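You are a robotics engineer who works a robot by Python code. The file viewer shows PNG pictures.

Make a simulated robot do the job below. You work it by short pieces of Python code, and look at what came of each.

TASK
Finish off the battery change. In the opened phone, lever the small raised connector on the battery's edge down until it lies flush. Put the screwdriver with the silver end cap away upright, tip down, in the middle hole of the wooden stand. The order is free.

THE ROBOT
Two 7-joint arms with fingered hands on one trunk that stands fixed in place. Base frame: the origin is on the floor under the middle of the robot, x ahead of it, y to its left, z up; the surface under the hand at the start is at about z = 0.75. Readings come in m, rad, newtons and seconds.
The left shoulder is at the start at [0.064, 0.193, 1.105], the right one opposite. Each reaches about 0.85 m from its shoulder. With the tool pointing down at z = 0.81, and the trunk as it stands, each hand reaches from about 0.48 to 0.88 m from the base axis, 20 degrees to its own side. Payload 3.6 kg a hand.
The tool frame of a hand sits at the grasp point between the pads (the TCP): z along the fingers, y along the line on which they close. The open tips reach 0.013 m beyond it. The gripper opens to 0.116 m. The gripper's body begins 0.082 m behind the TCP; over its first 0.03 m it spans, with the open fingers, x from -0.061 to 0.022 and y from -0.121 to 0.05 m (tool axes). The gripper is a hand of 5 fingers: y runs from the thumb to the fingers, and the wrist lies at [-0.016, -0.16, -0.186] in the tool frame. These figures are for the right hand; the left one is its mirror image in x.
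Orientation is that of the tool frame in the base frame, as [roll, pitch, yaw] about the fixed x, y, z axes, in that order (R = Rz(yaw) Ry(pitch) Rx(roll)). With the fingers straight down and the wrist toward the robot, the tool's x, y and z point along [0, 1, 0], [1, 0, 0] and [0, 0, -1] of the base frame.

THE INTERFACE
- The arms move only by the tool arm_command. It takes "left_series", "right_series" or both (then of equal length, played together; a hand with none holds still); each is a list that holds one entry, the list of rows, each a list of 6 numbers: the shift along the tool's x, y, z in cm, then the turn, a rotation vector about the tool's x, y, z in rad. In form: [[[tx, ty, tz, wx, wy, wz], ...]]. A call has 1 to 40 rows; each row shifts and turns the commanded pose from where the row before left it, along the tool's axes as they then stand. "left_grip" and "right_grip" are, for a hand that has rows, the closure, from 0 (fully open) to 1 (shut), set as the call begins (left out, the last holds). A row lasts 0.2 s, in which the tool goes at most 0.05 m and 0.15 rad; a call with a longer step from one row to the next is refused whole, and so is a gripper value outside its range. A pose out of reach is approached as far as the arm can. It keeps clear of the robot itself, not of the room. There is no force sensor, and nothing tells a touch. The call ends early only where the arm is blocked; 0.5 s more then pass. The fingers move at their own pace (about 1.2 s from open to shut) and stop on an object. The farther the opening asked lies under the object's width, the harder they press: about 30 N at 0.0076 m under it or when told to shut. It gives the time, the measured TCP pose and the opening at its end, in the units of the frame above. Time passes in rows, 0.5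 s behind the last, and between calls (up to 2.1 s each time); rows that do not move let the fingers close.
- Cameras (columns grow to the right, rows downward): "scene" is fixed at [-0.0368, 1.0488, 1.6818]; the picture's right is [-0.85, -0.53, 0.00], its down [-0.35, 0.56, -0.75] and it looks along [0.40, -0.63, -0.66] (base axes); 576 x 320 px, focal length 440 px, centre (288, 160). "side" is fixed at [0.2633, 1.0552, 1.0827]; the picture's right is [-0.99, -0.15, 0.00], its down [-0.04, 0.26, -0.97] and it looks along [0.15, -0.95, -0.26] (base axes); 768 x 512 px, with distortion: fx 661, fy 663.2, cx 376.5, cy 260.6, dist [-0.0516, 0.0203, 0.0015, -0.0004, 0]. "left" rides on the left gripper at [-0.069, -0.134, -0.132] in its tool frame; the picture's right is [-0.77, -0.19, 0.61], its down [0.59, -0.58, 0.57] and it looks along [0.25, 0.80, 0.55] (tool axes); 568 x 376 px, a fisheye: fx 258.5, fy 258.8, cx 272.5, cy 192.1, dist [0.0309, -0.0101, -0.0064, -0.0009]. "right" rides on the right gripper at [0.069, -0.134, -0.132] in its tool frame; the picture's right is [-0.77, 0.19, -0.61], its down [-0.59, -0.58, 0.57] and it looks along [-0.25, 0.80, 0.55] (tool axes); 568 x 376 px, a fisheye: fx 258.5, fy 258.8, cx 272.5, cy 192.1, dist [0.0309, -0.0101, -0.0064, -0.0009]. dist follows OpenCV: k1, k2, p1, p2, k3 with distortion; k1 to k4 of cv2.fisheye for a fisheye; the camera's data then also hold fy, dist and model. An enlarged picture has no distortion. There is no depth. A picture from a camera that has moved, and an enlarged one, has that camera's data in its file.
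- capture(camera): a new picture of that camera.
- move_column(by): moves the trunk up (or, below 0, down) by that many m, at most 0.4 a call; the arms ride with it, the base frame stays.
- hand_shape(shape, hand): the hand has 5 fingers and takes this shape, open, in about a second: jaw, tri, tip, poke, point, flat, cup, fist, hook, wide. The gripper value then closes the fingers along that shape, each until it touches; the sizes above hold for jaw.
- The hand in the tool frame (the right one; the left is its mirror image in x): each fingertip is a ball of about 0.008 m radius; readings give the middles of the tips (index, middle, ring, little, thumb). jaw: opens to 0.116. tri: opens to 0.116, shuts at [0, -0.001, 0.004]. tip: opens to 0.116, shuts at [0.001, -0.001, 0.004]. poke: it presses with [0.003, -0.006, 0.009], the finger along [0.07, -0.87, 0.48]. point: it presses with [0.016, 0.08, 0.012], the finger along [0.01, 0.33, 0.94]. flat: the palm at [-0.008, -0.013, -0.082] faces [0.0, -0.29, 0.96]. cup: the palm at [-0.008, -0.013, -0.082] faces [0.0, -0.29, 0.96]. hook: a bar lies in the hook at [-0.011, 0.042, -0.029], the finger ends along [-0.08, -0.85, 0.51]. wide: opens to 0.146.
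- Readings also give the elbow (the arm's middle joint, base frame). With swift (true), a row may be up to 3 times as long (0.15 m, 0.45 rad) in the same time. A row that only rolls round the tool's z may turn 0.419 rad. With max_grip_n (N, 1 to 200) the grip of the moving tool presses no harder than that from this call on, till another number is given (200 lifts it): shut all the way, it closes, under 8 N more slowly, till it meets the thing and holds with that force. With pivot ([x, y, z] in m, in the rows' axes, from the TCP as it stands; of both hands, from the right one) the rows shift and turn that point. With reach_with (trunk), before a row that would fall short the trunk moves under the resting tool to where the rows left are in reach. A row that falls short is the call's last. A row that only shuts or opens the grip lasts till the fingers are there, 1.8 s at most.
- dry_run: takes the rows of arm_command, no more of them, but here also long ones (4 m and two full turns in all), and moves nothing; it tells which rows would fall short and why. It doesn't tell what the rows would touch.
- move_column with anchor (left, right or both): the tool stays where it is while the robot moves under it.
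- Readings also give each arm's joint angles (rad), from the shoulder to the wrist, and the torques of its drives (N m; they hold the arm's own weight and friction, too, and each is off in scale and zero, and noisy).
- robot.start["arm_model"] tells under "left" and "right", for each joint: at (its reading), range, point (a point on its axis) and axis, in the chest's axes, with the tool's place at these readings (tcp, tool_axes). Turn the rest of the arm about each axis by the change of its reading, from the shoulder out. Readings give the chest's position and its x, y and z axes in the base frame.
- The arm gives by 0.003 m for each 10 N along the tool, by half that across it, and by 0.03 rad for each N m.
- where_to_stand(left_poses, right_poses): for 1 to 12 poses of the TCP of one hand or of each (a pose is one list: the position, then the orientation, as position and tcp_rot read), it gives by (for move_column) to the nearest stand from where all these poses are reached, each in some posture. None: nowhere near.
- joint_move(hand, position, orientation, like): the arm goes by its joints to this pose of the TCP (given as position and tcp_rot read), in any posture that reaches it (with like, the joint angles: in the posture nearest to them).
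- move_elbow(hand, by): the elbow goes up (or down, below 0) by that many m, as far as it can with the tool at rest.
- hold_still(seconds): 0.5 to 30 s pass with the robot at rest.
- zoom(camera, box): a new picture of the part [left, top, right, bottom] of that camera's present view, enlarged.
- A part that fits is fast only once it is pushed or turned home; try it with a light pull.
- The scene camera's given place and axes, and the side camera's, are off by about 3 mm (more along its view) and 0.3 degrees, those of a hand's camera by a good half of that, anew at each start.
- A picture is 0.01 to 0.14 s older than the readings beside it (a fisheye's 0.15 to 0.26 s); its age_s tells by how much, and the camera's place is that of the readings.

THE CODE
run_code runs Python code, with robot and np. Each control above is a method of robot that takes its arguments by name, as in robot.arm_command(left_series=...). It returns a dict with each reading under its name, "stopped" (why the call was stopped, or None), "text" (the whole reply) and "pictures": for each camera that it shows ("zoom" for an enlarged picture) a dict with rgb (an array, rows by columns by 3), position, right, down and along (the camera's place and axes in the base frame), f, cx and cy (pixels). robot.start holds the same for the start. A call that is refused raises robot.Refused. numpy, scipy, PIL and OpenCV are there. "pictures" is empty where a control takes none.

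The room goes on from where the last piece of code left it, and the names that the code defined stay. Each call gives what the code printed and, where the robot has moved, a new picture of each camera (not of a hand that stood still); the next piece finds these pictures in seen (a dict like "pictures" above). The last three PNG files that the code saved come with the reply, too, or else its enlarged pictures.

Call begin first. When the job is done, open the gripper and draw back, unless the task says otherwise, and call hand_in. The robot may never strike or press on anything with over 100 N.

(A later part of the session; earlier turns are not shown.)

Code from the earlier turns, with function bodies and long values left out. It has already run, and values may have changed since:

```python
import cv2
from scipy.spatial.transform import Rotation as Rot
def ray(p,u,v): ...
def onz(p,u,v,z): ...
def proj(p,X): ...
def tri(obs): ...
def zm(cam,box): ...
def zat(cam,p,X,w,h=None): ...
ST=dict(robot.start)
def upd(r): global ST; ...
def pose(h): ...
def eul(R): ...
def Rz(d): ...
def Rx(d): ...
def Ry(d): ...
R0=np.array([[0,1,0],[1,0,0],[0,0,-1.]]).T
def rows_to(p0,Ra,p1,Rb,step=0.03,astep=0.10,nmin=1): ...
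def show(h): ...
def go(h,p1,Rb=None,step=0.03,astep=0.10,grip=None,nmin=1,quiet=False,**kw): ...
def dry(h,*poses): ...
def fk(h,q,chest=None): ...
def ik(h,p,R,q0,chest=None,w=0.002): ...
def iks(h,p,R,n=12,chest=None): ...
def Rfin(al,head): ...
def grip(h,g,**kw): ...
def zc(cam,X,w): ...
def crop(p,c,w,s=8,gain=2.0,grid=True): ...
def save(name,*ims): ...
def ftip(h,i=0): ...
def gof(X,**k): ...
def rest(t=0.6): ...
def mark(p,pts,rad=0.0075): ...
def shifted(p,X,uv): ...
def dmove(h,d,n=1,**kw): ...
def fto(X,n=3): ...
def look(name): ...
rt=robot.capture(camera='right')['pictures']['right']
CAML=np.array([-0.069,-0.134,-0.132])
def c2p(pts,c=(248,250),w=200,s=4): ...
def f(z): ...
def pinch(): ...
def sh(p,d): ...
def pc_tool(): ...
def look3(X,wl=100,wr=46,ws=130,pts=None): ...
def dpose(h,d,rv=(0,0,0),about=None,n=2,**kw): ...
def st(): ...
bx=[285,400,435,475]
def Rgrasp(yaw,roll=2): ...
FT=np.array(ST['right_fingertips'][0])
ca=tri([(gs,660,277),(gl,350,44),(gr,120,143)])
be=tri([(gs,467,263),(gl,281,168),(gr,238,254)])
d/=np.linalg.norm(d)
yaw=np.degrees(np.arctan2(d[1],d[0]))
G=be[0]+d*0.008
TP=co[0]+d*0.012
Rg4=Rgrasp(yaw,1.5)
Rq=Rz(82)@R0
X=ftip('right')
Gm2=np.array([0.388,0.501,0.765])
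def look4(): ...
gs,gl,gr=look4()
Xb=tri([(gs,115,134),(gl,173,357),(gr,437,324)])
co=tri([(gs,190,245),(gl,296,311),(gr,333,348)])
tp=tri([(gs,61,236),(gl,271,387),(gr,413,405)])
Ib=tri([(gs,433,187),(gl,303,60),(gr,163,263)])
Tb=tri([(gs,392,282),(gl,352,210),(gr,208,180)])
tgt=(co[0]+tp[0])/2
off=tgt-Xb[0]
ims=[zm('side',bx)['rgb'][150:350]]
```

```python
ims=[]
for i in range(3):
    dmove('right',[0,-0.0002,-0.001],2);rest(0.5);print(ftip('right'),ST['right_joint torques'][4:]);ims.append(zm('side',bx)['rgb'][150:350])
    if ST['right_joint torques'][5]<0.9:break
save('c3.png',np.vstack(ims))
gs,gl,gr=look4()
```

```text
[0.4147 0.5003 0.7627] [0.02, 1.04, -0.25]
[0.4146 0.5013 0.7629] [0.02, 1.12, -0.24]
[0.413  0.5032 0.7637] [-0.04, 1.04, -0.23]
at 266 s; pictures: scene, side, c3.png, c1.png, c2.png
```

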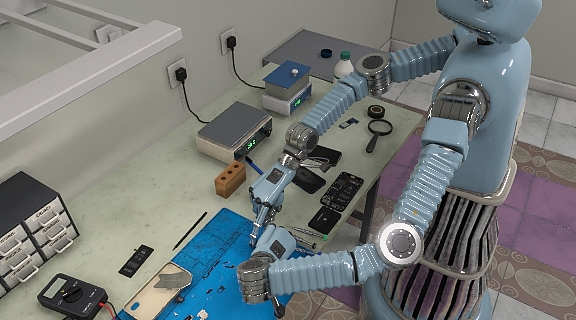

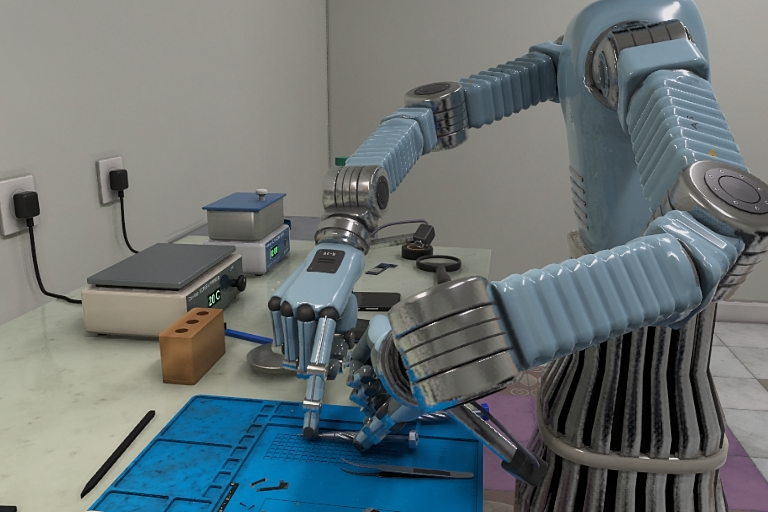

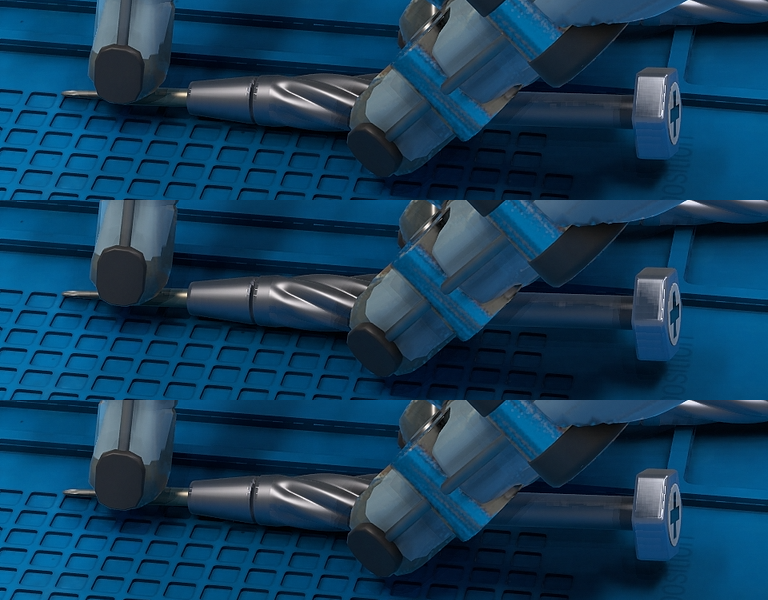

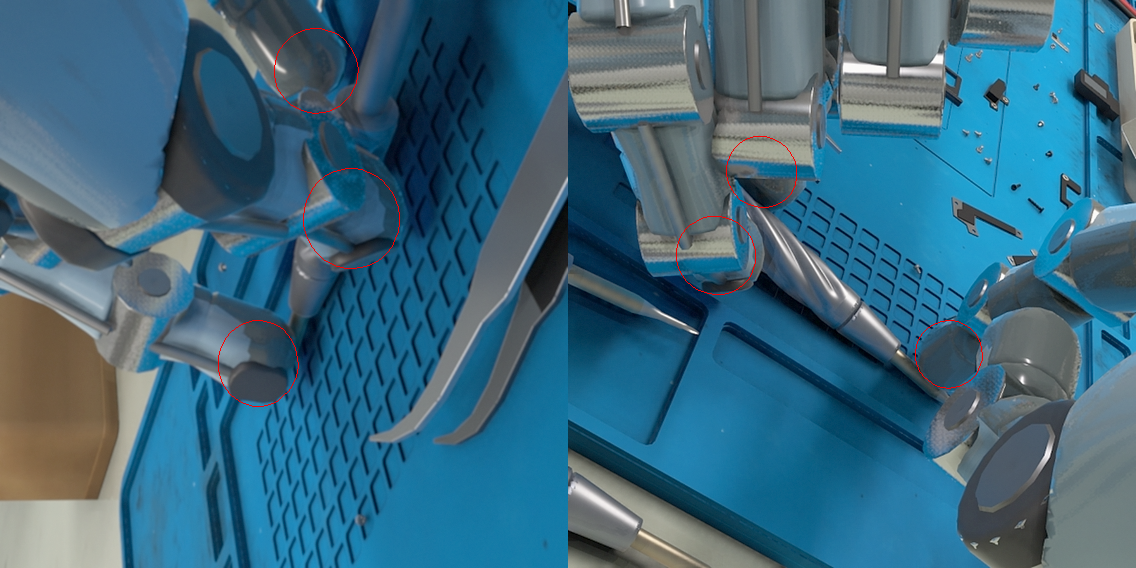

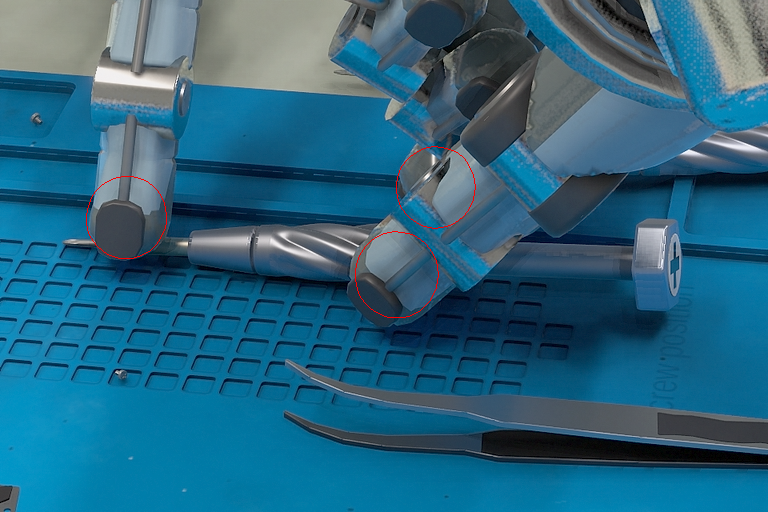

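```python
r=grip('left',0.89);rest(0.5)
dmove('left',[0,0.0015,0],2);rest(0.5);st()
for i in range(5):
    dmove('left',[0,0,-0.001],2);rest(0.5);st()
    if ST['left_joint torques'][4]<1.0:break
ims=[zm('side',bx)['rgb'][190:340]]
r=grip('left',1.0,max_grip_n=10);st();t0=ST['clock']
rest(0.5);st();ims.append(zm('side',bx)['rgb'][190:340])
def both(dl,dr,n):
    a={}
    for h,d_ in(('left',dl),('right',dr)):
        p,R=pose(h);t=R.T@np.array(d_,float)*100/n;a[h+'_series']=[[[*map(float,t),0,0,0]]*n]
    return upd(robot.arm_command(**a))
both([0,0,0.007],[0.005,0,0.03],3);st()
log=[]
for k in range(12):
    rest(1.0 if k<4 else 2.0);print(round(ST['clock']-t0,1),end=' ');st();z=zm('side',bx);log.append(z)
    f=np.array(ST['left_fingertips'])
    if f[0,1]-f[4,1]<0.0205:break
ims+=[z['rgb'][190:340] for z in log]
save('c1.png',np.vstack(ims[:7]))
if len(ims)>7: save('c2.png',np.vstack(ims[7:]))
```

```text
I [0.356  0.4887 0.7654] T [0.3577 0.5202 0.7648] tool [-0.0005, 0.0145, 0.0049] [-0.0008, -0.0171, 0.0043] w 0.0136 tq5,6 [1.38, -0.24]
I [0.357  0.4875 0.7635] T [0.3587 0.519  0.763 ] tool [-0.0005, 0.0145, 0.0049] [-0.0008, -0.0171, 0.0043] w 0.0136 tq5,6 [1.37, -0.28]
I [0.3554 0.4873 0.7645] T [0.357  0.5188 0.7639] tool [-0.0005, 0.0145, 0.0049] [-0.0008, -0.0171, 0.0043] w 0.0136 tq5,6 [1.38, -0.35]
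I [0.3555 0.4867 0.7635] T [0.3574 0.5172 0.7639] tool [-0.0005, 0.0145, 0.0049] [0.0, -0.016, 0.0037] w 0.013 tq5,6 [1.19, -0.15]
I [0.3556 0.4867 0.7632] T [0.3576 0.5171 0.7636] tool [-0.0005, 0.0145, 0.0049] [0.0, -0.016, 0.0037] w 0.0127 tq5,6 [0.99, -0.32]
I [0.3552 0.4916 0.7627] T [0.3569 0.5165 0.7629] tool [-0.0017, 0.0098, 0.0054] [-0.0013, -0.0152, 0.0046] w 0.0033 tq5,6 [0.81, -0.28]
I [0.3555 0.4917 0.7632] T [0.3572 0.5119 0.7626] tool [-0.0008, 0.0099, 0.0045] [-0.0006, -0.0104, 0.0047] w 0.0031 tq5,6 [1.07, -0.46]
I [0.3564 0.491  0.7669] T [0.3573 0.5123 0.7671] tool [-0.0005, 0.0109, 0.0057] [-0.0006, -0.0104, 0.0047] w 0.0034 tq5,6 [1.46, -0.36]
2.7 I [0.3564 0.491  0.7669] T [0.3573 0.5123 0.7671] tool [-0.0005, 0.0109, 0.0057] [-0.0006, -0.0104, 0.0047] w 0.0036 tq5,6 [1.45, -0.34]
3.7 I [0.3564 0.491  0.7669] T [0.3573 0.5123 0.7671] tool [-0.0005, 0.0109, 0.0057] [-0.0006, -0.0104, 0.0047] w 0.0037 tq5,6 [1.51, -0.32]
4.7 I [0.3564 0.491  0.7669] T [0.3573 0.5123 0.7671] tool [-0.0005, 0.0109, 0.0057] [-0.0006, -0.0104, 0.0047] w 0.0038 tq5,6 [1.48, -0.38]
5.7 I [0.3564 0.491  0.7669] T [0.3573 0.5123 0.7671] tool [-0.0005, 0.0109, 0.0057] [-0.0006, -0.0104, 0.0047] w 0.0038 tq5,6 [1.37, -0.36]
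7.7 I [0.3564 0.491  0.7669] T [0.3573 0.5123 0.7671] tool [-0.0005, 0.0109, 0.0057] [-0.0006, -0.0104, 0.0047] w 0.0038 tq5,6 [1.44, -0.31]
9.7 I [0.3564 0.491  0.7668] T [0.3573 0.5123 0.767 ] tool [-0.0005, 0.0109, 0.0057] [-0.0006, -0.0104, 0.0047] w 0.0038 tq5,6 [1.48, -0.27]
11.7 I [0.3564 0.491  0.7669] T [0.3573 0.5123 0.7671] tool [-0.0005, 0.0109, 0.0057] [-0.0006, -0.0104, 0.0047] w 0.0038 tq5,6 [1.44, -0.27]
13.7 I [0.3564 0.491  0.7669] T [0.3573 0.5123 0.7671] tool [-0.0005, 0.0109, 0.0057] [-0.0006, -0.0104, 0.0047] w 0.0038 tq5,6 [1.45, -0.33]
15.7 I [0.3564 0.491  0.7669] T [0.3573 0.5123 0.7671] tool [-0.0005, 0.0109, 0.0057] [-0.0006, -0.0104, 0.0047] w 0.0038 tq5,6 [1.44, -0.37]
17.7 I [0.3564 0.491  0.7669] T [0.3573 0.5123 0.7671] tool [-0.0005, 0.0109, 0.0057] [-0.0006, -0.0104, 0.0047] w 0.004 tq5,6 [1.43, -0.29]
19.7 I [0.3564 0.491  0.7669] T [0.3573 0.5123 0.7671] tool [-0.0005, 0.0109, 0.0057] [-0.0006, -0.0104, 0.0047] w 0.004 tq5,6 [1.48, -0.37]
21.7 I [0.3564 0.491  0.7669] T [0.3573 0.5123 0.7671] tool [-0.0005, 0.0109, 0.0057] [-0.0006, -0.0104, 0.0047] w 0.004 tq5,6 [1.46, -0.32]
at 297 s; pictures: scene, right, left, side, c1.png, c2.png
```

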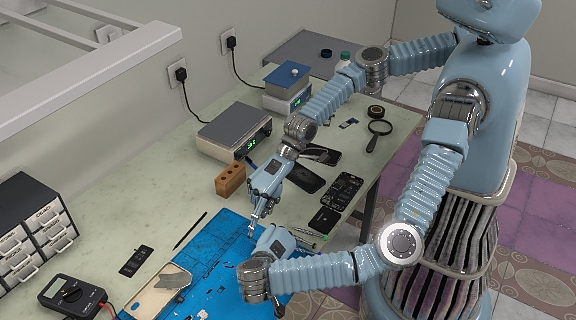

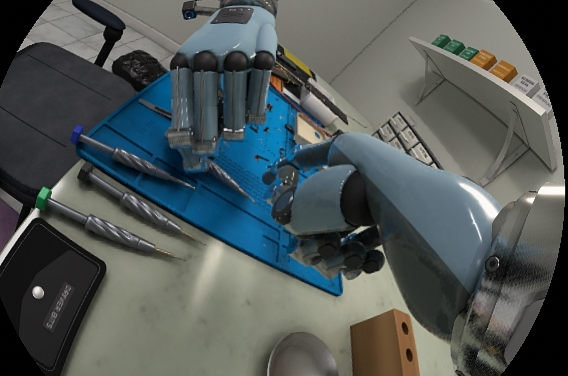

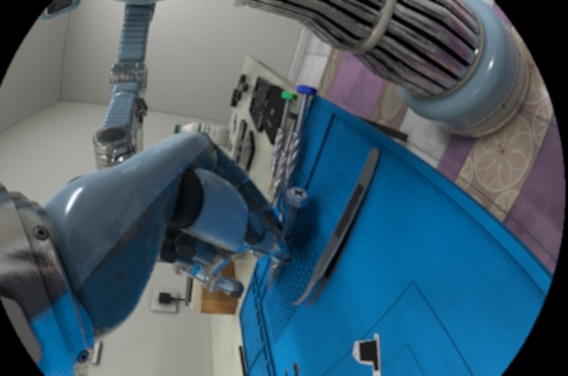

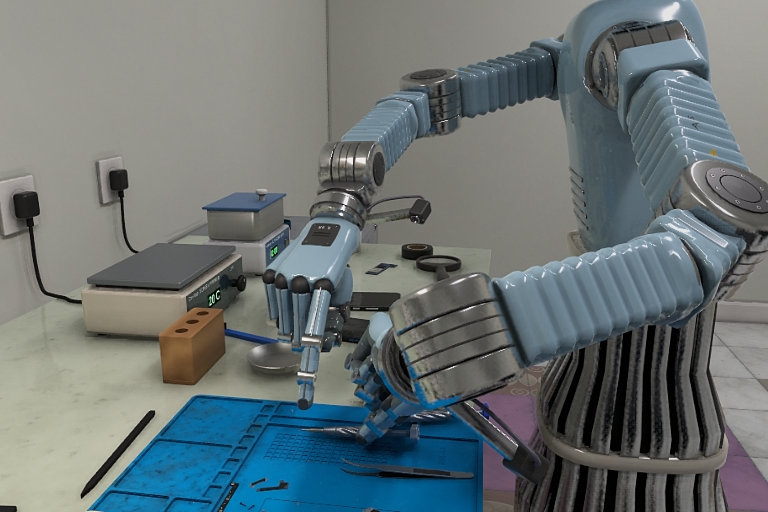

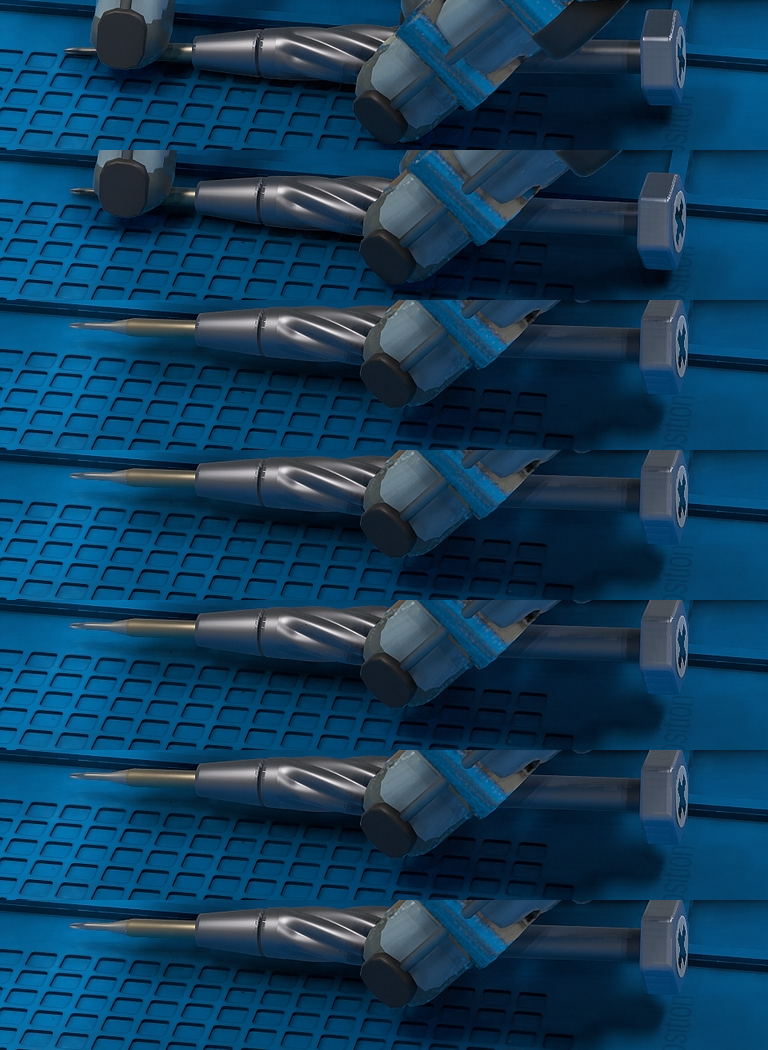

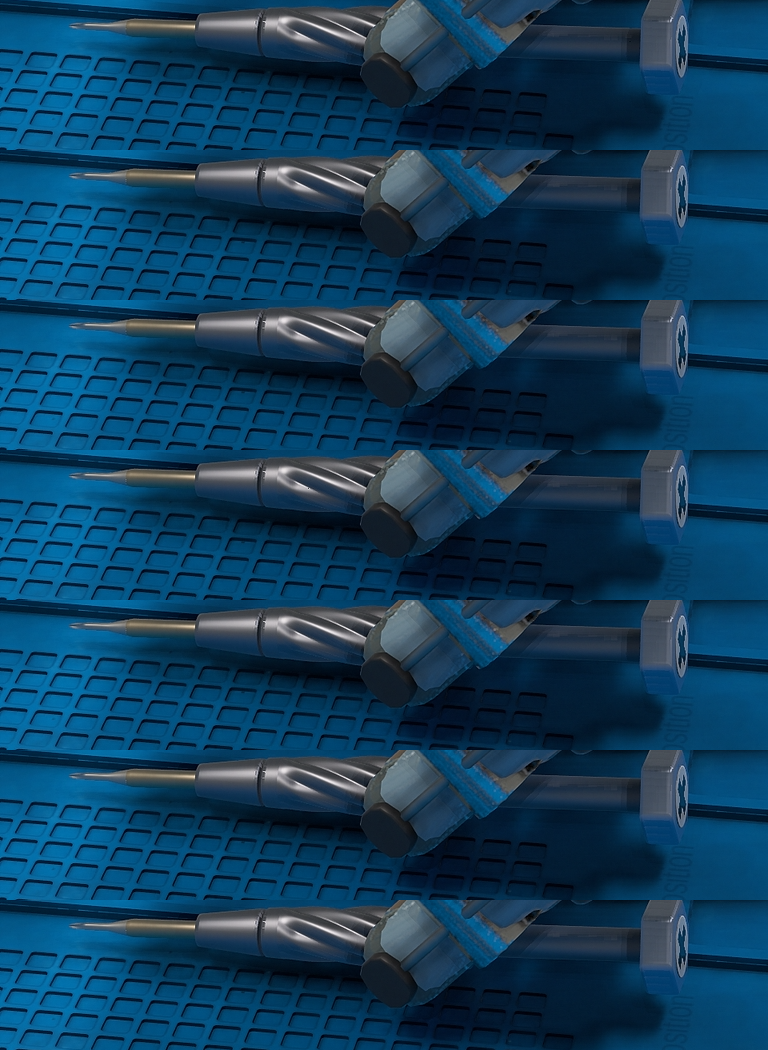

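```python
def shift(a,b,box):
    l,t,r_,b_=box
    A=cv2.cvtColor(a['rgb'],cv2.COLOR_RGB2GRAY).astype(np.float32)[t:b_,l:r_];B=cv2.cvtColor(b['rgb'],cv2.COLOR_RGB2GRAY).astype(np.float32)[t:b_,l:r_]
    W=np.eye(2,3,dtype=np.float32);cc,W=cv2.findTransformECC(A,B,W,cv2.MOTION_TRANSLATION,(3,100,1e-5),None,3);return W[:,2].round(2)
for z in log[1:]:
    print('cap',shift(log[0],z,(650,215,690,275)),'body',shift(log[0],z,(215,203,345,236)),'thumb',shift(log[0],z,(365,240,430,295)))
Xp=np.array([0.365,0.501,0.766])
gl=zc('left',Xp,130);gr=zc('right',Xp,150);gs=zm('side',bx)
pL,RL=pose('left');st()
save('c1.png',mark(gl,pinch()),mark(gr,pinch()));save('c2.png',mark(gs,pinch()))
```

```text
cap [0.06 0.1 ] body [0.01 0.17] thumb [0.19 0.01]
cap [0.1  0.13] body [0.07 0.2 ] thumb [ 0.26 -0.05]
cap [0.16 0.15] body [0.11 0.26] thumb [ 0.35 -0.06]
cap [0.19 0.19] body [0.13 0.3 ] thumb [ 0.43 -0.07]
cap [0.2  0.18] body [0.14 0.33] thumb [ 0.5  -0.13]
cap [0.2  0.07] body [0.1  0.29] thumb [ 0.52 -0.16]
cap [0.21 0.09] body [0.1  0.32] thumb [ 0.52 -0.19]
cap [0.22 0.07] body [0.12 0.29] thumb [ 0.56 -0.22]
cap [0.19 0.01] body [0.06 0.26] thumb [ 0.56 -0.29]
cap [0.2  0.07] body [0.09 0.33] thumb [ 0.59 -0.28]
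cap [0.22 0.02] body [0.12 0.31] thumb [ 0.63 -0.29]
I [0.3564 0.491  0.7669] T [0.3573 0.5123 0.7671] tool [-0.0005, 0.0109, 0.0057] [-0.0006, -0.0104, 0.0047] w 0.004 tq5,6 [1.46, -0.32]
at 297 s; pictures: c1.png, c2.png
```

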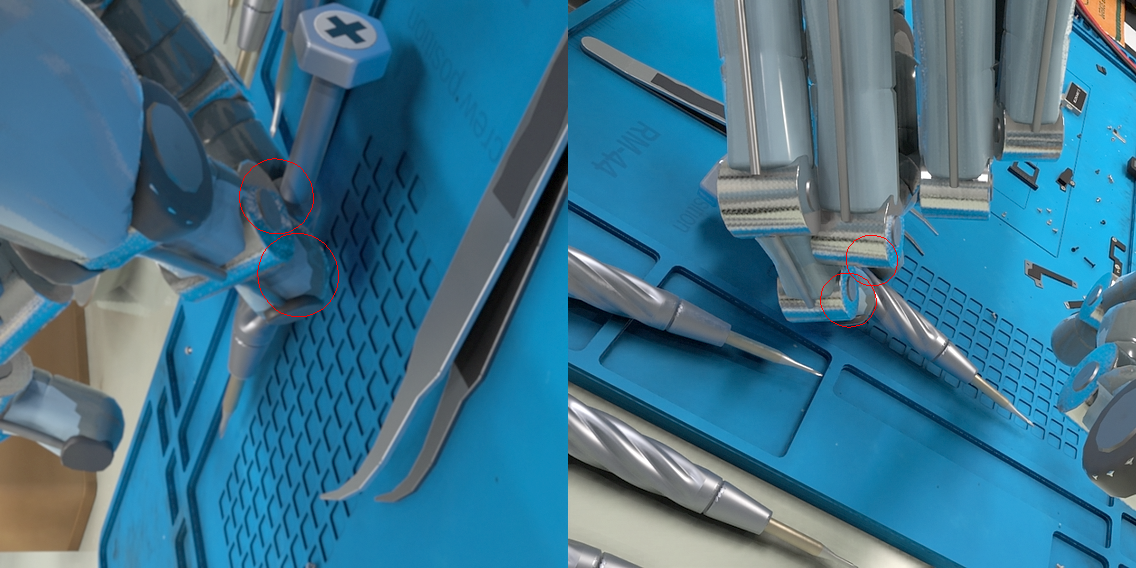

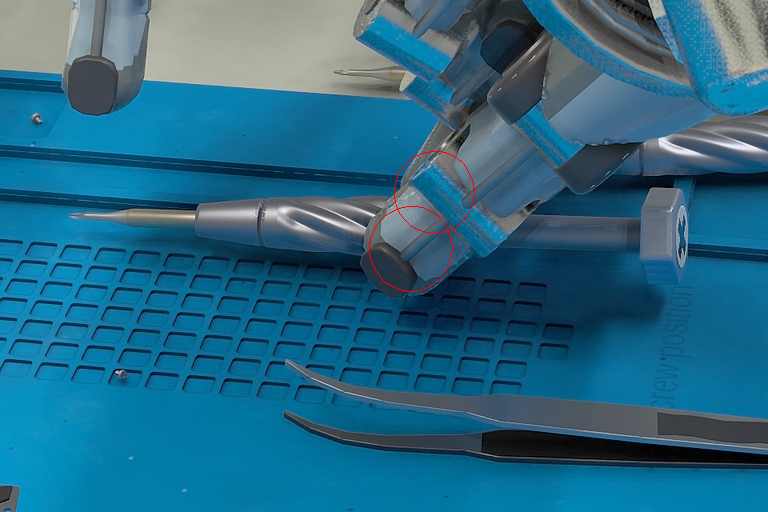

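```python
tp=tri([(gs,70,216),(gl,222,435),(gr,465,425)]);co=tri([(gs,197,221),(gl,237,376),(gr,406,376)]);ca=tri([(gs,665,236),(gl,343,46)])
print(tp,co,ca,sep='\n')
d=tp[0]-ca[0];print(np.linalg.norm(d));d/=np.linalg.norm(d);print(d)
I,T=pinch();m=(I+T)/2
a_t=RL.T@d;tip_t=RL.T@(tp[0]-pL);print('axis',a_t,'tip',tip_t,'s of pinch',(tp[0]-m)@d,'offset',np.cross(d,np.cross(m-tp[0],d)))
refL=gl
CAMR=np.array([0.069,-0.134,-0.132])
Rw=Rz(55)@R0;Pw=np.array([0.50,0.05,1.04])-Rw@CAMR
p,R=pose('right')
dry('right',(p+[0.02,-0.02,0.07],R),(np.array([0.53,0.24,0.93]),Rz(72)@R0),(Pw,Rw))
go('right',p+[0.02,-0.02,0.07],R,quiet=True);go('right',[0.53,0.24,0.93],Rz(72)@R0,step=0.04,quiet=True);go('right',Pw,Rw,step=0.04)
st();z=zm('side',bx);print('cap',shift(log[-1],z,(650,215,690,275)),'body',shift(log[-1],z,(215,203,345,236)),'thumb',shift(log[-1],z,(365,240,430,295)))
```

```text
(array([0.4255, 0.4949, 0.7593]), [0.0012, 0.0012, 0.0003])
(array([0.4009, 0.4979, 0.7623]), [0.0013, 0.0017, 0.0007])
(array([0.3112, 0.5071, 0.7715]), [0.0008, 0.0008])
0.11560564058251295
[ 0.9888 -0.1054 -0.1053]
axis [0.7549 0.0309 0.6551] tip [0.0516 0.0018 0.051 ] s of pinch 0.06940667210641636 offset [-0.     -0.0006  0.0004]
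every row is in reach
right fingertips at the last pose, as now bent (base frame): [[0.664, 0.193, 0.903], [0.626, 0.092, 0.959], [0.636, 0.08, 0.966], [0.646, 0.072, 0.972], [0.635, 0.155, 0.943]]
right p [0.6344 0.1191 0.9081] x [-0.8147  0.5799 -0.002 ] y [ 0.5799  0.8147 -0.0026] z [ 0.0001 -0.0033 -1.    ] w 0.1079 
 q [1.768, 0.686, -1.562, 1.428, 1.552, -0.513, 0.248] elbow [0.3969, -0.2532, 1.1571] 
 tq [20.21, 4.34, 6.21, -0.89, -0.23, 1.31, -0.16] stopped None
I [0.3569 0.4901 0.7687] T [0.3577 0.5114 0.7691] tool [-0.0005, 0.0109, 0.0057] [-0.0006, -0.0104, 0.0047] w 0.004 tq5,6 [1.49, -0.27]
cap [-1.47 -4.94] body [-1.08 -5.38] thumb [-1.39 -6.72]
at 301 s; pictures: scene, right, side, 586_zoom.png
```

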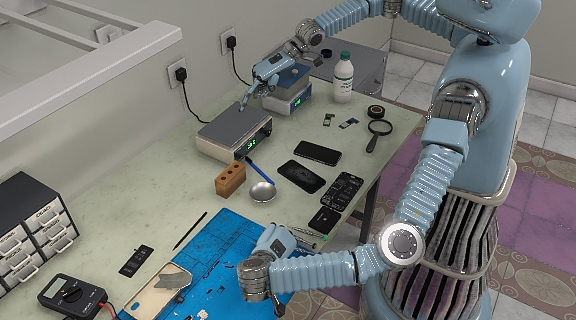

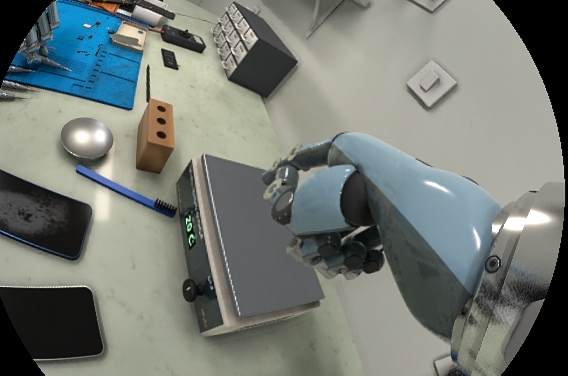

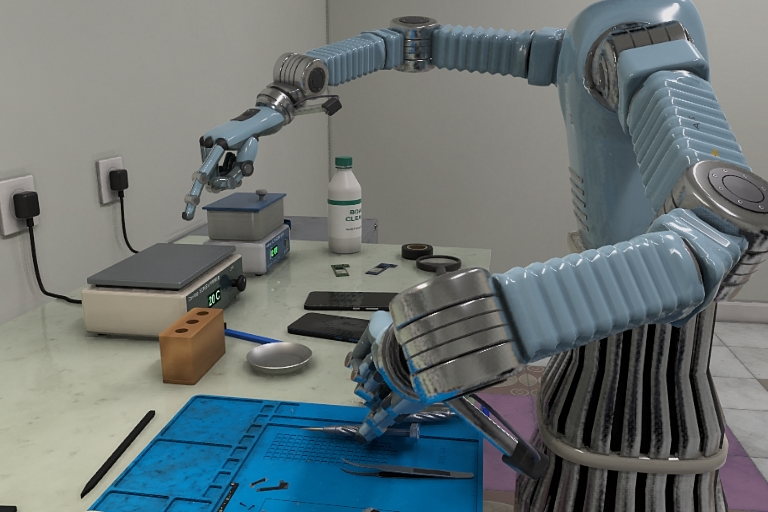

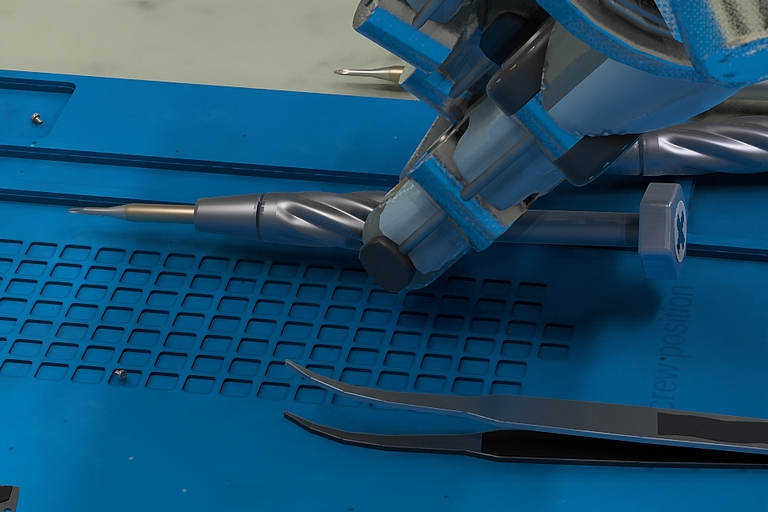

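```python
def upright(a,head):
    R=Rfin(np.degrees(np.arctan2(a[2],a[0])),head);v=R@a;w=np.cross(v,[0,0,-1.])
    return Rot.from_rotvec(w/np.linalg.norm(w)*np.arcsin(np.linalg.norm(w))).as_matrix()@R
Rf=upright(a_t,-30);print(Rf@a_t,Rf)
def path_tip(wps,tipv,p0,Ra,step=0.012,astep=0.06):
    # waypoints (tip position, R); returns TCP poses
    out=[];t0=p0+Ra@tipv
    for t1,Rb in wps:
        t1=np.array(t1,float);rv=Rot.from_matrix(Ra.T@Rb).as_rotvec()
        n=int(max(1,np.ceil(np.linalg.norm(t1-t0)/step),np.ceil(np.linalg.norm(rv)/astep)))
        for i in range(1,n+1):
            R=Ra@Rot.from_rotvec(rv*i/n).as_matrix();out.append((t0+(t1-t0)*i/n-R@tipv,R))
        t0,Ra=t1,Rb
    return out
def rows_of(ps,p0,Ra):
    rows=[]
    for p,R in ps:
        rows.append([*map(float,Ra.T@(p-p0)*100),*map(float,Rot.from_matrix(Ra.T@R).as_rotvec())]);p0,Ra=p,R
    return rows
p,R=pose('left');t0=p+R@tip_t
ps=path_tip([(t0+[0,0,0.018],R),([0.50,0.46,0.78],Rf)],tip_t,p,R,astep=0.07)
print(len(ps))
q=np.array(ST['left_joint angles'])
for P_,R_ in ps[1::4]+[ps[-1]]:
    q,e=ik('left',P_,R_,q,w=0.01);pts=fk('left',q)[2]
    print('tcp',P_,'ax',R_@a_t,'cam',P_+R_@CAML,'wr',pts[5],'el',pts[3],'q',q.round(2))
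r=robot.dry_run(left_series=[rows_of(ps,p,R)]);print(r['text'])
dry('left',(ps[1][0],ps[1][1]),ps[len(ps)//2],ps[-1],(np.array([0.54,0.42,0.825])-Rf@tip_t,Rf),(np.array([0.5955,0.354,0.825])-Rf@tip_t,Rf),(np.array([0.5955,0.354,0.757])-Rf@tip_t,Rf));
```

```text
[ 0.  0. -1.] [[-0.5792  0.4998  0.644 ]
 [ 0.3075  0.8656 -0.3952]
 [-0.7549 -0.0309 -0.6551]]
43
tcp [0.3548 0.5013 0.7915] ax [ 0.9893 -0.1039 -0.1028] cam [0.2326 0.6456 0.8578] wr [0.2732 0.6706 0.9506] el [0.0591 0.4766 0.969 ] q [-0.06  1.1   0.48  1.1   2.05 -1.77 -2.46]
tcp [0.3626 0.4861 0.7956] ax [ 0.9845  0.0733 -0.1591] cam [0.2163 0.6134 0.8457] wr [0.2549 0.6624 0.9295] el [0.0423 0.4672 0.9523] q [-0.11  1.03  0.53  1.16  2.15 -1.68 -2.24]
tcp [0.373  0.4721 0.8016] ax [ 0.9414  0.233  -0.2439] cam [0.2059 0.5756 0.8405] wr [0.2372 0.6455 0.9117] el [0.0209 0.4545 0.9357] q [-0.17  0.94  0.58  1.25  2.22 -1.53 -2.02]
tcp [0.3858 0.4603 0.809 ] ax [ 0.8631  0.3633 -0.3509] cam [0.2028 0.5346 0.8426] wr [0.222  0.621  0.8984] el [-0.0022  0.4392  0.9208] q [-0.24  0.86  0.61  1.38  2.27 -1.35 -1.8 ]
tcp [0.4004 0.4511 0.8173] ax [ 0.7554  0.4545 -0.472 ] cam [0.2076 0.4933 0.8517] wr [0.2112 0.5905 0.8907] el [-0.0245  0.4235  0.9101] q [-0.3   0.79  0.61  1.52  2.29 -1.12 -1.58]
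tcp [0.4165 0.445  0.8259] ax [ 0.6265  0.4996 -0.5982] cam [0.2207 0.4546 0.8673] wr [0.2059 0.5561 0.8889] el [-0.0445  0.412   0.9069] q [-0.36  0.74  0.58  1.67  2.28 -0.86 -1.35]
tcp [0.4332 0.4424 0.8341] ax [ 0.4861  0.4953 -0.72  ] cam [0.2415 0.4211 0.8882] wr [0.2072 0.5202 0.8933] el [-0.0608  0.4137  0.9188] q [-0.43  0.76  0.51  1.81  2.27 -0.54 -1.1 ]
tcp [0.45   0.443  0.8413] ax [ 0.3447  0.442  -0.8282] cam [0.269  0.395  0.9127] wr [0.2154 0.4852 0.9034] el [-0.0649  0.4405  0.9606] q [-0.52  0.92  0.38  1.94  2.37 -0.13 -0.9 ]
tcp [0.466  0.4466 0.847 ] ax [ 0.2128  0.3435 -0.9147] cam [0.3018 0.3781 0.9391] wr [0.2306 0.4531 0.9191] el [-0.0453  0.4697  1.0054] q [-0.56  1.11  0.26  2.04  2.62  0.26 -0.81]
tcp [0.4806 0.4527 0.8508] ax [ 0.1004  0.2074 -0.9731] cam [0.3378 0.3714 0.9654] wr [0.252  0.4263 0.9385] el [-0.0103  0.4907  1.0428] q [-0.53  1.29  0.18  2.12  2.83  0.57 -0.65]
tcp [0.4933 0.4606 0.8524] ax [ 0.016   0.0438 -0.9989] cam [0.3749 0.3751 0.9896] wr [0.2734 0.4126 0.9557] el [0.0884 0.4988 1.161 ] q [-0.42  1.82 -0.19  2.14  2.83  0.84  0.09]
tcp [0.4962 0.4627 0.8524] ax [ 0. -0. -1.] cam [0.3841 0.3777 0.9951] wr [0.2758 0.4143 0.9577] el [0.1034 0.4944 1.1761] q [-0.12  1.89 -0.52  2.15  2.83  0.85  0.22]
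Traceback (most recent call last):
  File "code70", line 28, in <module>
    r=robot.dry_run(left_series=[rows_of(ps,p,R)]);print(r['text'])
Refused: the rows must be a list of 1 to 40 entries
at 301 s; pictures: none, as the robot has not moved
```

```python
q0=np.array(ST['left_joint angles'])
p,R=pose('left');pA=p+[0,0,0.03]
qA,e=ik('left',pA,R,q0,w=0.003)
pB=np.array([0.53,0.45,0.815])-Rf@tip_t
for g in ([0.1,0.6,0.25,2.0,0.6,-0.9,1.0],[0.0,0.9,0.2,2.0,0.3,-0.6,1.2],[0.2,0.4,0.3,2.0,0.3,-1.0,1.0]):
    qB,e=ik('left',pB,Rf,np.array(g),w=0.001);print(qB,e,fk('left',qB)[2][3])
qB,e=ik('left',pB,Rf,np.array([0.1,0.6,0.25,2.0,0.6,-0.9,1.0]),w=0.001)
for s in np.linspace(0,1,11):
    P_,R_,pts=fk('left',qA+(qB-qA)*s)
    print('tip',(P_+R_@tip_t).round(3),'tcp',P_.round(3),'ax',(R_@a_t).round(2),'cam',(P_+R_@CAML).round(3),'wr',pts[5].round(3),'el',pts[3].round(3))
print('chair back',tri([(rt,142,12),(rt,142,12)]) if False else onz(rt,140,40,0.75), onz(rt,120,118,0.68), onz(rt,190,62,0.68), onz(rt,60,82,0.68))
```

```text
[ 0.0979  0.5201  0.5183  2.1726  0.2987 -1.227   1.3177] 5.478577095474382e-06 [0.083  0.3588 0.8349]
[-0.0078  0.7354  0.403   2.1661  0.3125 -1.1487  1.5815] 6.1523239100085034e-06 [0.0571 0.4103 0.8755]
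[ 0.1566  0.4197  0.5814  2.1761  0.2853 -1.2636  1.1906] 2.9927226082517577e-06 [0.0995 0.3318 0.8209]
tip [0.426 0.494 0.791] tcp [0.355 0.501 0.803] ax [ 0.99 -0.1  -0.1 ] cam [0.233 0.646 0.87 ] wr [0.273 0.67  0.963] el [0.057 0.479 0.974]
tip [0.416 0.498 0.74 ] tcp [0.351 0.492 0.772] ax [ 0.92  0.08 -0.38] cam [0.229 0.611 0.876] wr [0.289 0.644 0.955] el [0.057 0.471 0.957]
tip [0.405 0.505 0.703] tcp [0.352 0.484 0.749] ax [ 0.76  0.3  -0.58] cam [0.234 0.571 0.885] wr [0.302 0.616 0.95 ] el [0.058 0.462 0.941]
tip [0.396 0.511 0.682] tcp [0.36  0.476 0.734] ax [ 0.54  0.5  -0.68] cam [0.25  0.527 0.894] wr [0.314 0.588 0.949] el [0.06  0.452 0.925]
tip [0.393 0.513 0.673] tcp [0.375 0.468 0.727] ax [ 0.29  0.64 -0.71] cam [0.274 0.482 0.9  ] wr [0.323 0.559 0.95 ] el [0.062 0.441 0.91 ]
tip [0.397 0.509 0.673] tcp [0.396 0.461 0.727] ax [ 0.04  0.7  -0.71] cam [0.304 0.441 0.904] wr [0.329 0.53  0.954] el [0.064 0.429 0.895]
tip [0.41  0.5   0.681] tcp [0.424 0.455 0.736] ax [-0.17  0.67 -0.72] cam [0.339 0.409 0.912] wr [0.333 0.501 0.961] el [0.067 0.417 0.882]
tip [0.432 0.487 0.697] tcp [0.455 0.451 0.756] ax [-0.31  0.55 -0.77] cam [0.373 0.386 0.927] wr [0.333 0.472 0.969] el [0.071 0.403 0.869]
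tip [0.462 0.472 0.723] tcp [0.485 0.449 0.787] ax [-0.34  0.38 -0.86] cam [0.401 0.372 0.952] wr [0.331 0.445 0.979] el [0.074 0.389 0.856]
tip [0.497 0.46  0.761] tcp [0.511 0.45  0.831] ax [-0.23  0.18 -0.96] cam [0.416 0.367 0.988] wr [0.325 0.418 0.99 ] el [0.079 0.374 0.845]
tip [0.53  0.45  0.815] tcp [0.526 0.453 0.887] ax [ 0. -0. -1.] cam [0.414 0.368 1.03 ] wr [0.317 0.393 1.002] el [0.083 0.359 0.835]
chair back [-0.1095  0.5977  0.75  ] [0.058  0.3678 0.68  ] [-0.0177  0.8406  0.68  ] [-0.1223  0.333   0.68  ]
at 301 s; pictures: none, as the robot has not moved
```

```python
p,R=pose('left');t0=p+R@tip_t
tA=t0+[0,0,0.025];tB=np.array([0.53,0.45,0.80])
Ra_=fk('left',qA)[1];Rb_=fk('left',qB)[1]
wps=[(tA,R)]
N=8
for k in range(1,N+1):
    s=k/N;Rk=fk('left',qA+(qB-qA)*s)[1]
    # blend out model error at both ends
    Rk=Rot.from_rotvec((1-s)*Rot.from_matrix(R@Ra_.T).as_rotvec()+s*Rot.from_matrix(Rf@Rb_.T).as_rotvec()).as_matrix()@Rk
    wps.append((tA+(tB-tA)*s,Rk))
q=np.array(ST['left_joint angles'])
for t_,R_ in wps:
    P_=t_-R_@tip_t;q,e=ik('left',P_,R_,q,w=0.003);pts=fk('left',q)[2]
    print('tcp',P_.round(3),'ax',(R_@a_t).round(2),'cam',(P_+R_@CAML).round(3),'wr',pts[5].round(3),'el',pts[3].round(3),'q',q.round(2),round(e,4))
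dry('left',*[(t_-R_@tip_t,R_) for t_,R_ in wps],(np.array([0.55,0.42,0.825])-Rf@tip_t,Rf),(np.array([0.5955,0.354,0.825])-Rf@tip_t,Rf),(np.array([0.5955,0.354,0.757])-Rf@tip_t,Rf));
```

```text
tcp [0.355 0.501 0.798] ax [ 0.99 -0.1  -0.1 ] cam [0.233 0.646 0.865] wr [0.273 0.67  0.958] el [0.058 0.478 0.972] q [-0.07  1.11  0.49  1.12  2.06 -1.77 -2.45] 0.0
tcp [0.377 0.479 0.824] ax [ 0.89  0.14 -0.44] cam [0.255 0.591 0.937] wr [0.318 0.626 1.012] el [0.063 0.49  1.002] q [-0.08  1.22  0.42  1.33  2.05 -1.61 -1.86] 0.0001
tcp [0.407 0.455 0.839] ax [ 0.66  0.4  -0.64] cam [0.293 0.524 0.989] wr [0.361 0.577 1.048] el [0.083 0.497 1.03 ] q [-0.02  1.33  0.3   1.46  1.98 -1.45 -1.31] 0.0
tcp [0.443 0.435 0.846] ax [ 0.36  0.61 -0.71] cam [0.339 0.458 1.016] wr [0.393 0.531 1.067] el [0.106 0.5   1.048] q [ 0.1   1.4   0.15  1.56  1.84 -1.31 -0.77] 0.0
tcp [0.478 0.424 0.847] ax [ 0.04  0.7  -0.71] cam [0.386 0.404 1.024] wr [0.411 0.493 1.074] el [0.122 0.499 1.055] q [ 0.2   1.42  0.04  1.64  1.64 -1.2  -0.22] 0.0001
tcp [0.508 0.423 0.851] ax [-0.22  0.65 -0.73] cam [0.424 0.372 1.025] wr [0.41  0.463 1.073] el [0.123 0.498 1.05 ] q [ 0.21  1.41  0.03  1.74  1.38 -1.13  0.33] 0.0001
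tcp [0.528 0.431 0.858] ax [-0.34  0.47 -0.81] cam [0.446 0.359 1.026] wr [0.39  0.44  1.062] el [0.109 0.493 1.019] q [ 0.13  1.3   0.15  1.86  1.05 -1.13  0.86] 0.0001
tcp [0.534 0.442 0.868] ax [-0.27  0.23 -0.94] cam [0.443 0.361 1.026] wr [0.356 0.418 1.036] el [0.083 0.469 0.953] q [ 0.04  1.06  0.29  2.02  0.67 -1.17  1.29] 0.0001
tcp [0.526 0.453 0.872] ax [ 0. -0. -1.] cam [0.414 0.368 1.015] wr [0.317 0.393 0.987] el [0.053 0.403 0.869] q [-0.02  0.71  0.39  2.15  0.29 -1.11  1.57] 0.0001
every row is in reach
left fingertips at the last pose, as now bent (base frame): [[0.601, 0.364, 0.827], [0.548, 0.366, 0.853], [0.523, 0.368, 0.852], [0.511, 0.372, 0.848], [0.589, 0.346, 0.828]]
at 301 s; pictures: scene, side
```

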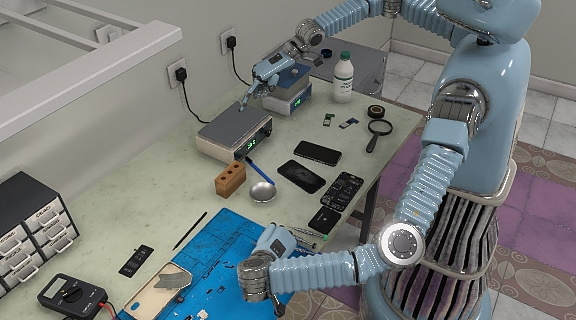

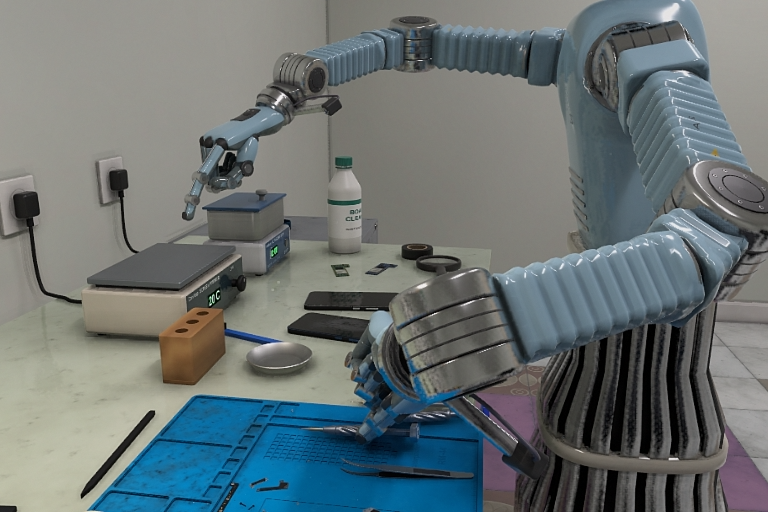

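```python
def run_tip(wps,step=0.010,astep=0.07):
    p,R=pose('left');rows=rows_of(path_tip(wps,tip_t,p,R,step,astep),p,R)
    for i in range(0,len(rows),40):
        r=upd(robot.arm_command(left_series=[rows[i:i+40]]))
        if r['stopped']:print('STOPPED',r['stopped']);break
    p,R=pose('left');print('tip',p+R@tip_t,'axis',R@a_t,'q',ST['left_joint angles'],'el',ST['left_elbow']);st()
LB=[235,175,335,305]
l0=zm('left',LB)
run_tip(wps[:1],step=0.006)
f=np.array(ST['left_fingertips'])
if f[0,1]-f[4,1]>0.0195: run_tip(wps[1:5])
rest(0.6);l1=zm('left',LB)
save('c1.png',l0['rgb'],l1['rgb'])
```

```text
tip [0.426  0.4951 0.7854] axis [ 0.9894 -0.1068 -0.0985] q [-0.061, 1.103, 0.471, 1.094, 2.063, -1.773, -2.47] el [0.0606, 0.4775, 0.9741]
I [0.3569 0.4913 0.7925] T [0.3578 0.5126 0.7928] tool [-0.0005, 0.0109, 0.0057] [-0.0006, -0.0104, 0.0047] w 0.004 tq5,6 [1.44, -0.33]
tip [0.4798 0.4714 0.7918] axis [ 0.0396  0.7041 -0.709 ] q [0.208, 1.499, -0.047, 1.641, 1.712, -1.112, -0.227] el [0.1209, 0.5022, 1.0795]
I [0.4869 0.4189 0.8369] T [0.4686 0.4262 0.8451] tool [-0.0005, 0.0109, 0.0057] [-0.0006, -0.0104, 0.0047] w 0.004 tq5,6 [0.38, 0.87]
at 309 s; pictures: scene, left, side, c1.png
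```

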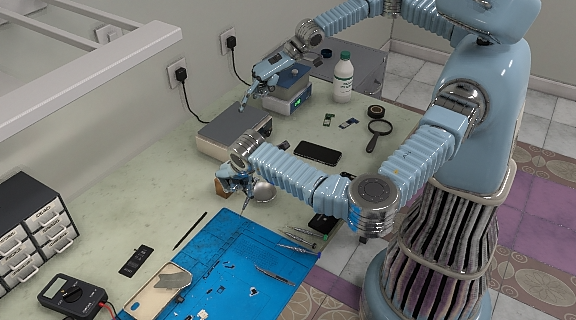

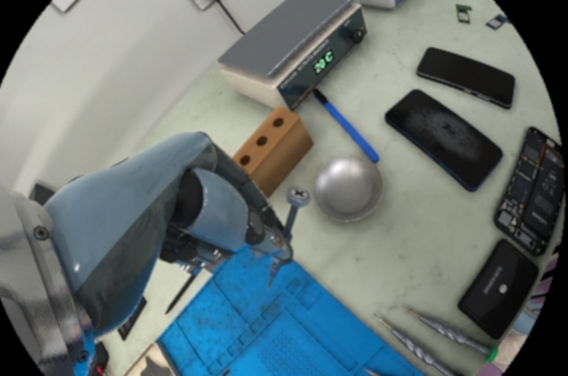

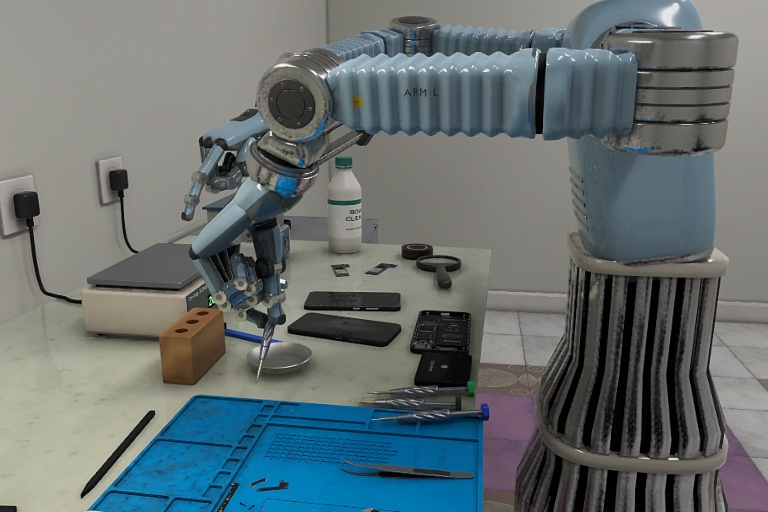

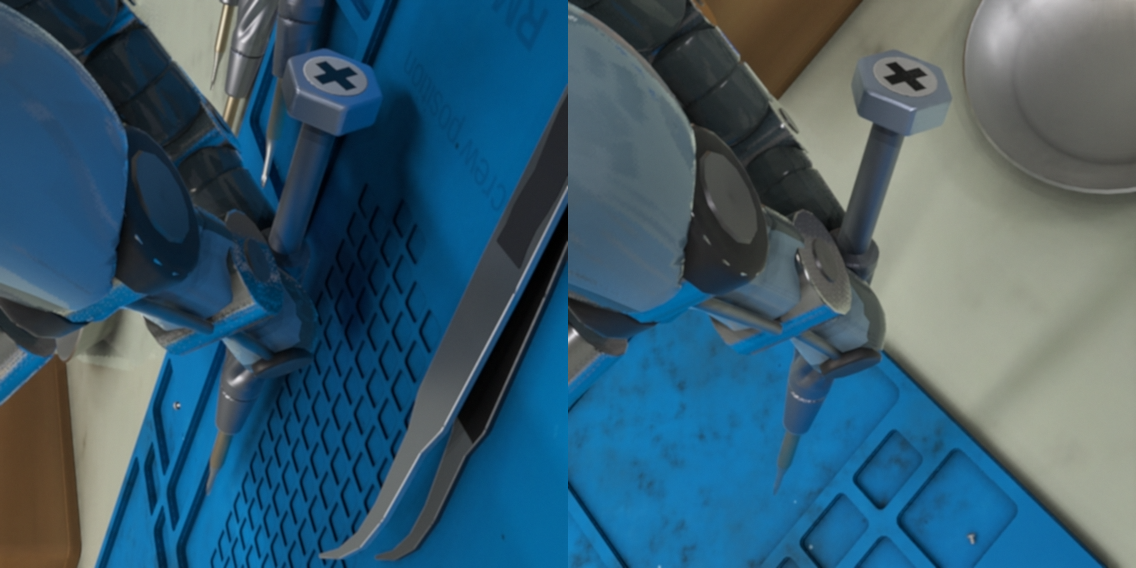

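```python
run_tip(wps[5:])
H=np.array([0.5955,0.354,0.809])
run_tip([([0.55,0.425,0.828],Rf),(H+[0,0,0.016],Rf)],step=0.012)
rest(0.8)
def lookH():
    Xc=H+[0,0,0.04]
    gs=zc('side',Xc,160);gr=zc('right',Xc,90);gl=zm('left',LB)
    save('c1.png',gl['rgb'],gr['rgb']);save('c2.png',gs['rgb']);return gs,gl,gr
gs,gl,gr=lookH()
```

```text
tip [0.5276 0.4506 0.8016] axis [-0.0048  0.0029 -1.    ] q [-0.126, 0.99, 0.248, 2.143, 0.258, -1.021, 1.922] el [0.0334, 0.4569, 0.9408]
I [0.5329 0.4596 0.8717] T [0.5223 0.4421 0.8717] tool [-0.0014, 0.0101, 0.0046] [-0.0006, -0.0104, 0.0047] w 0.004 tq5,6 [-1.14, 1.0]
tip [0.5955 0.3531 0.8249] axis [ 0.0011 -0.0054 -1.    ] q [0.288, 0.902, -0.061, 2.147, 0.112, -1.34, 1.977] el [0.1436, 0.4284, 0.9169]
I [0.6004 0.3627 0.895 ] T [0.5898 0.3451 0.8951] tool [-0.0014, 0.0101, 0.0046] [-0.0006, -0.0104, 0.0047] w 0.004 tq5,6 [-1.21, 0.95]
at 318 s; pictures: scene, left, side, c1.png, c2.png
```

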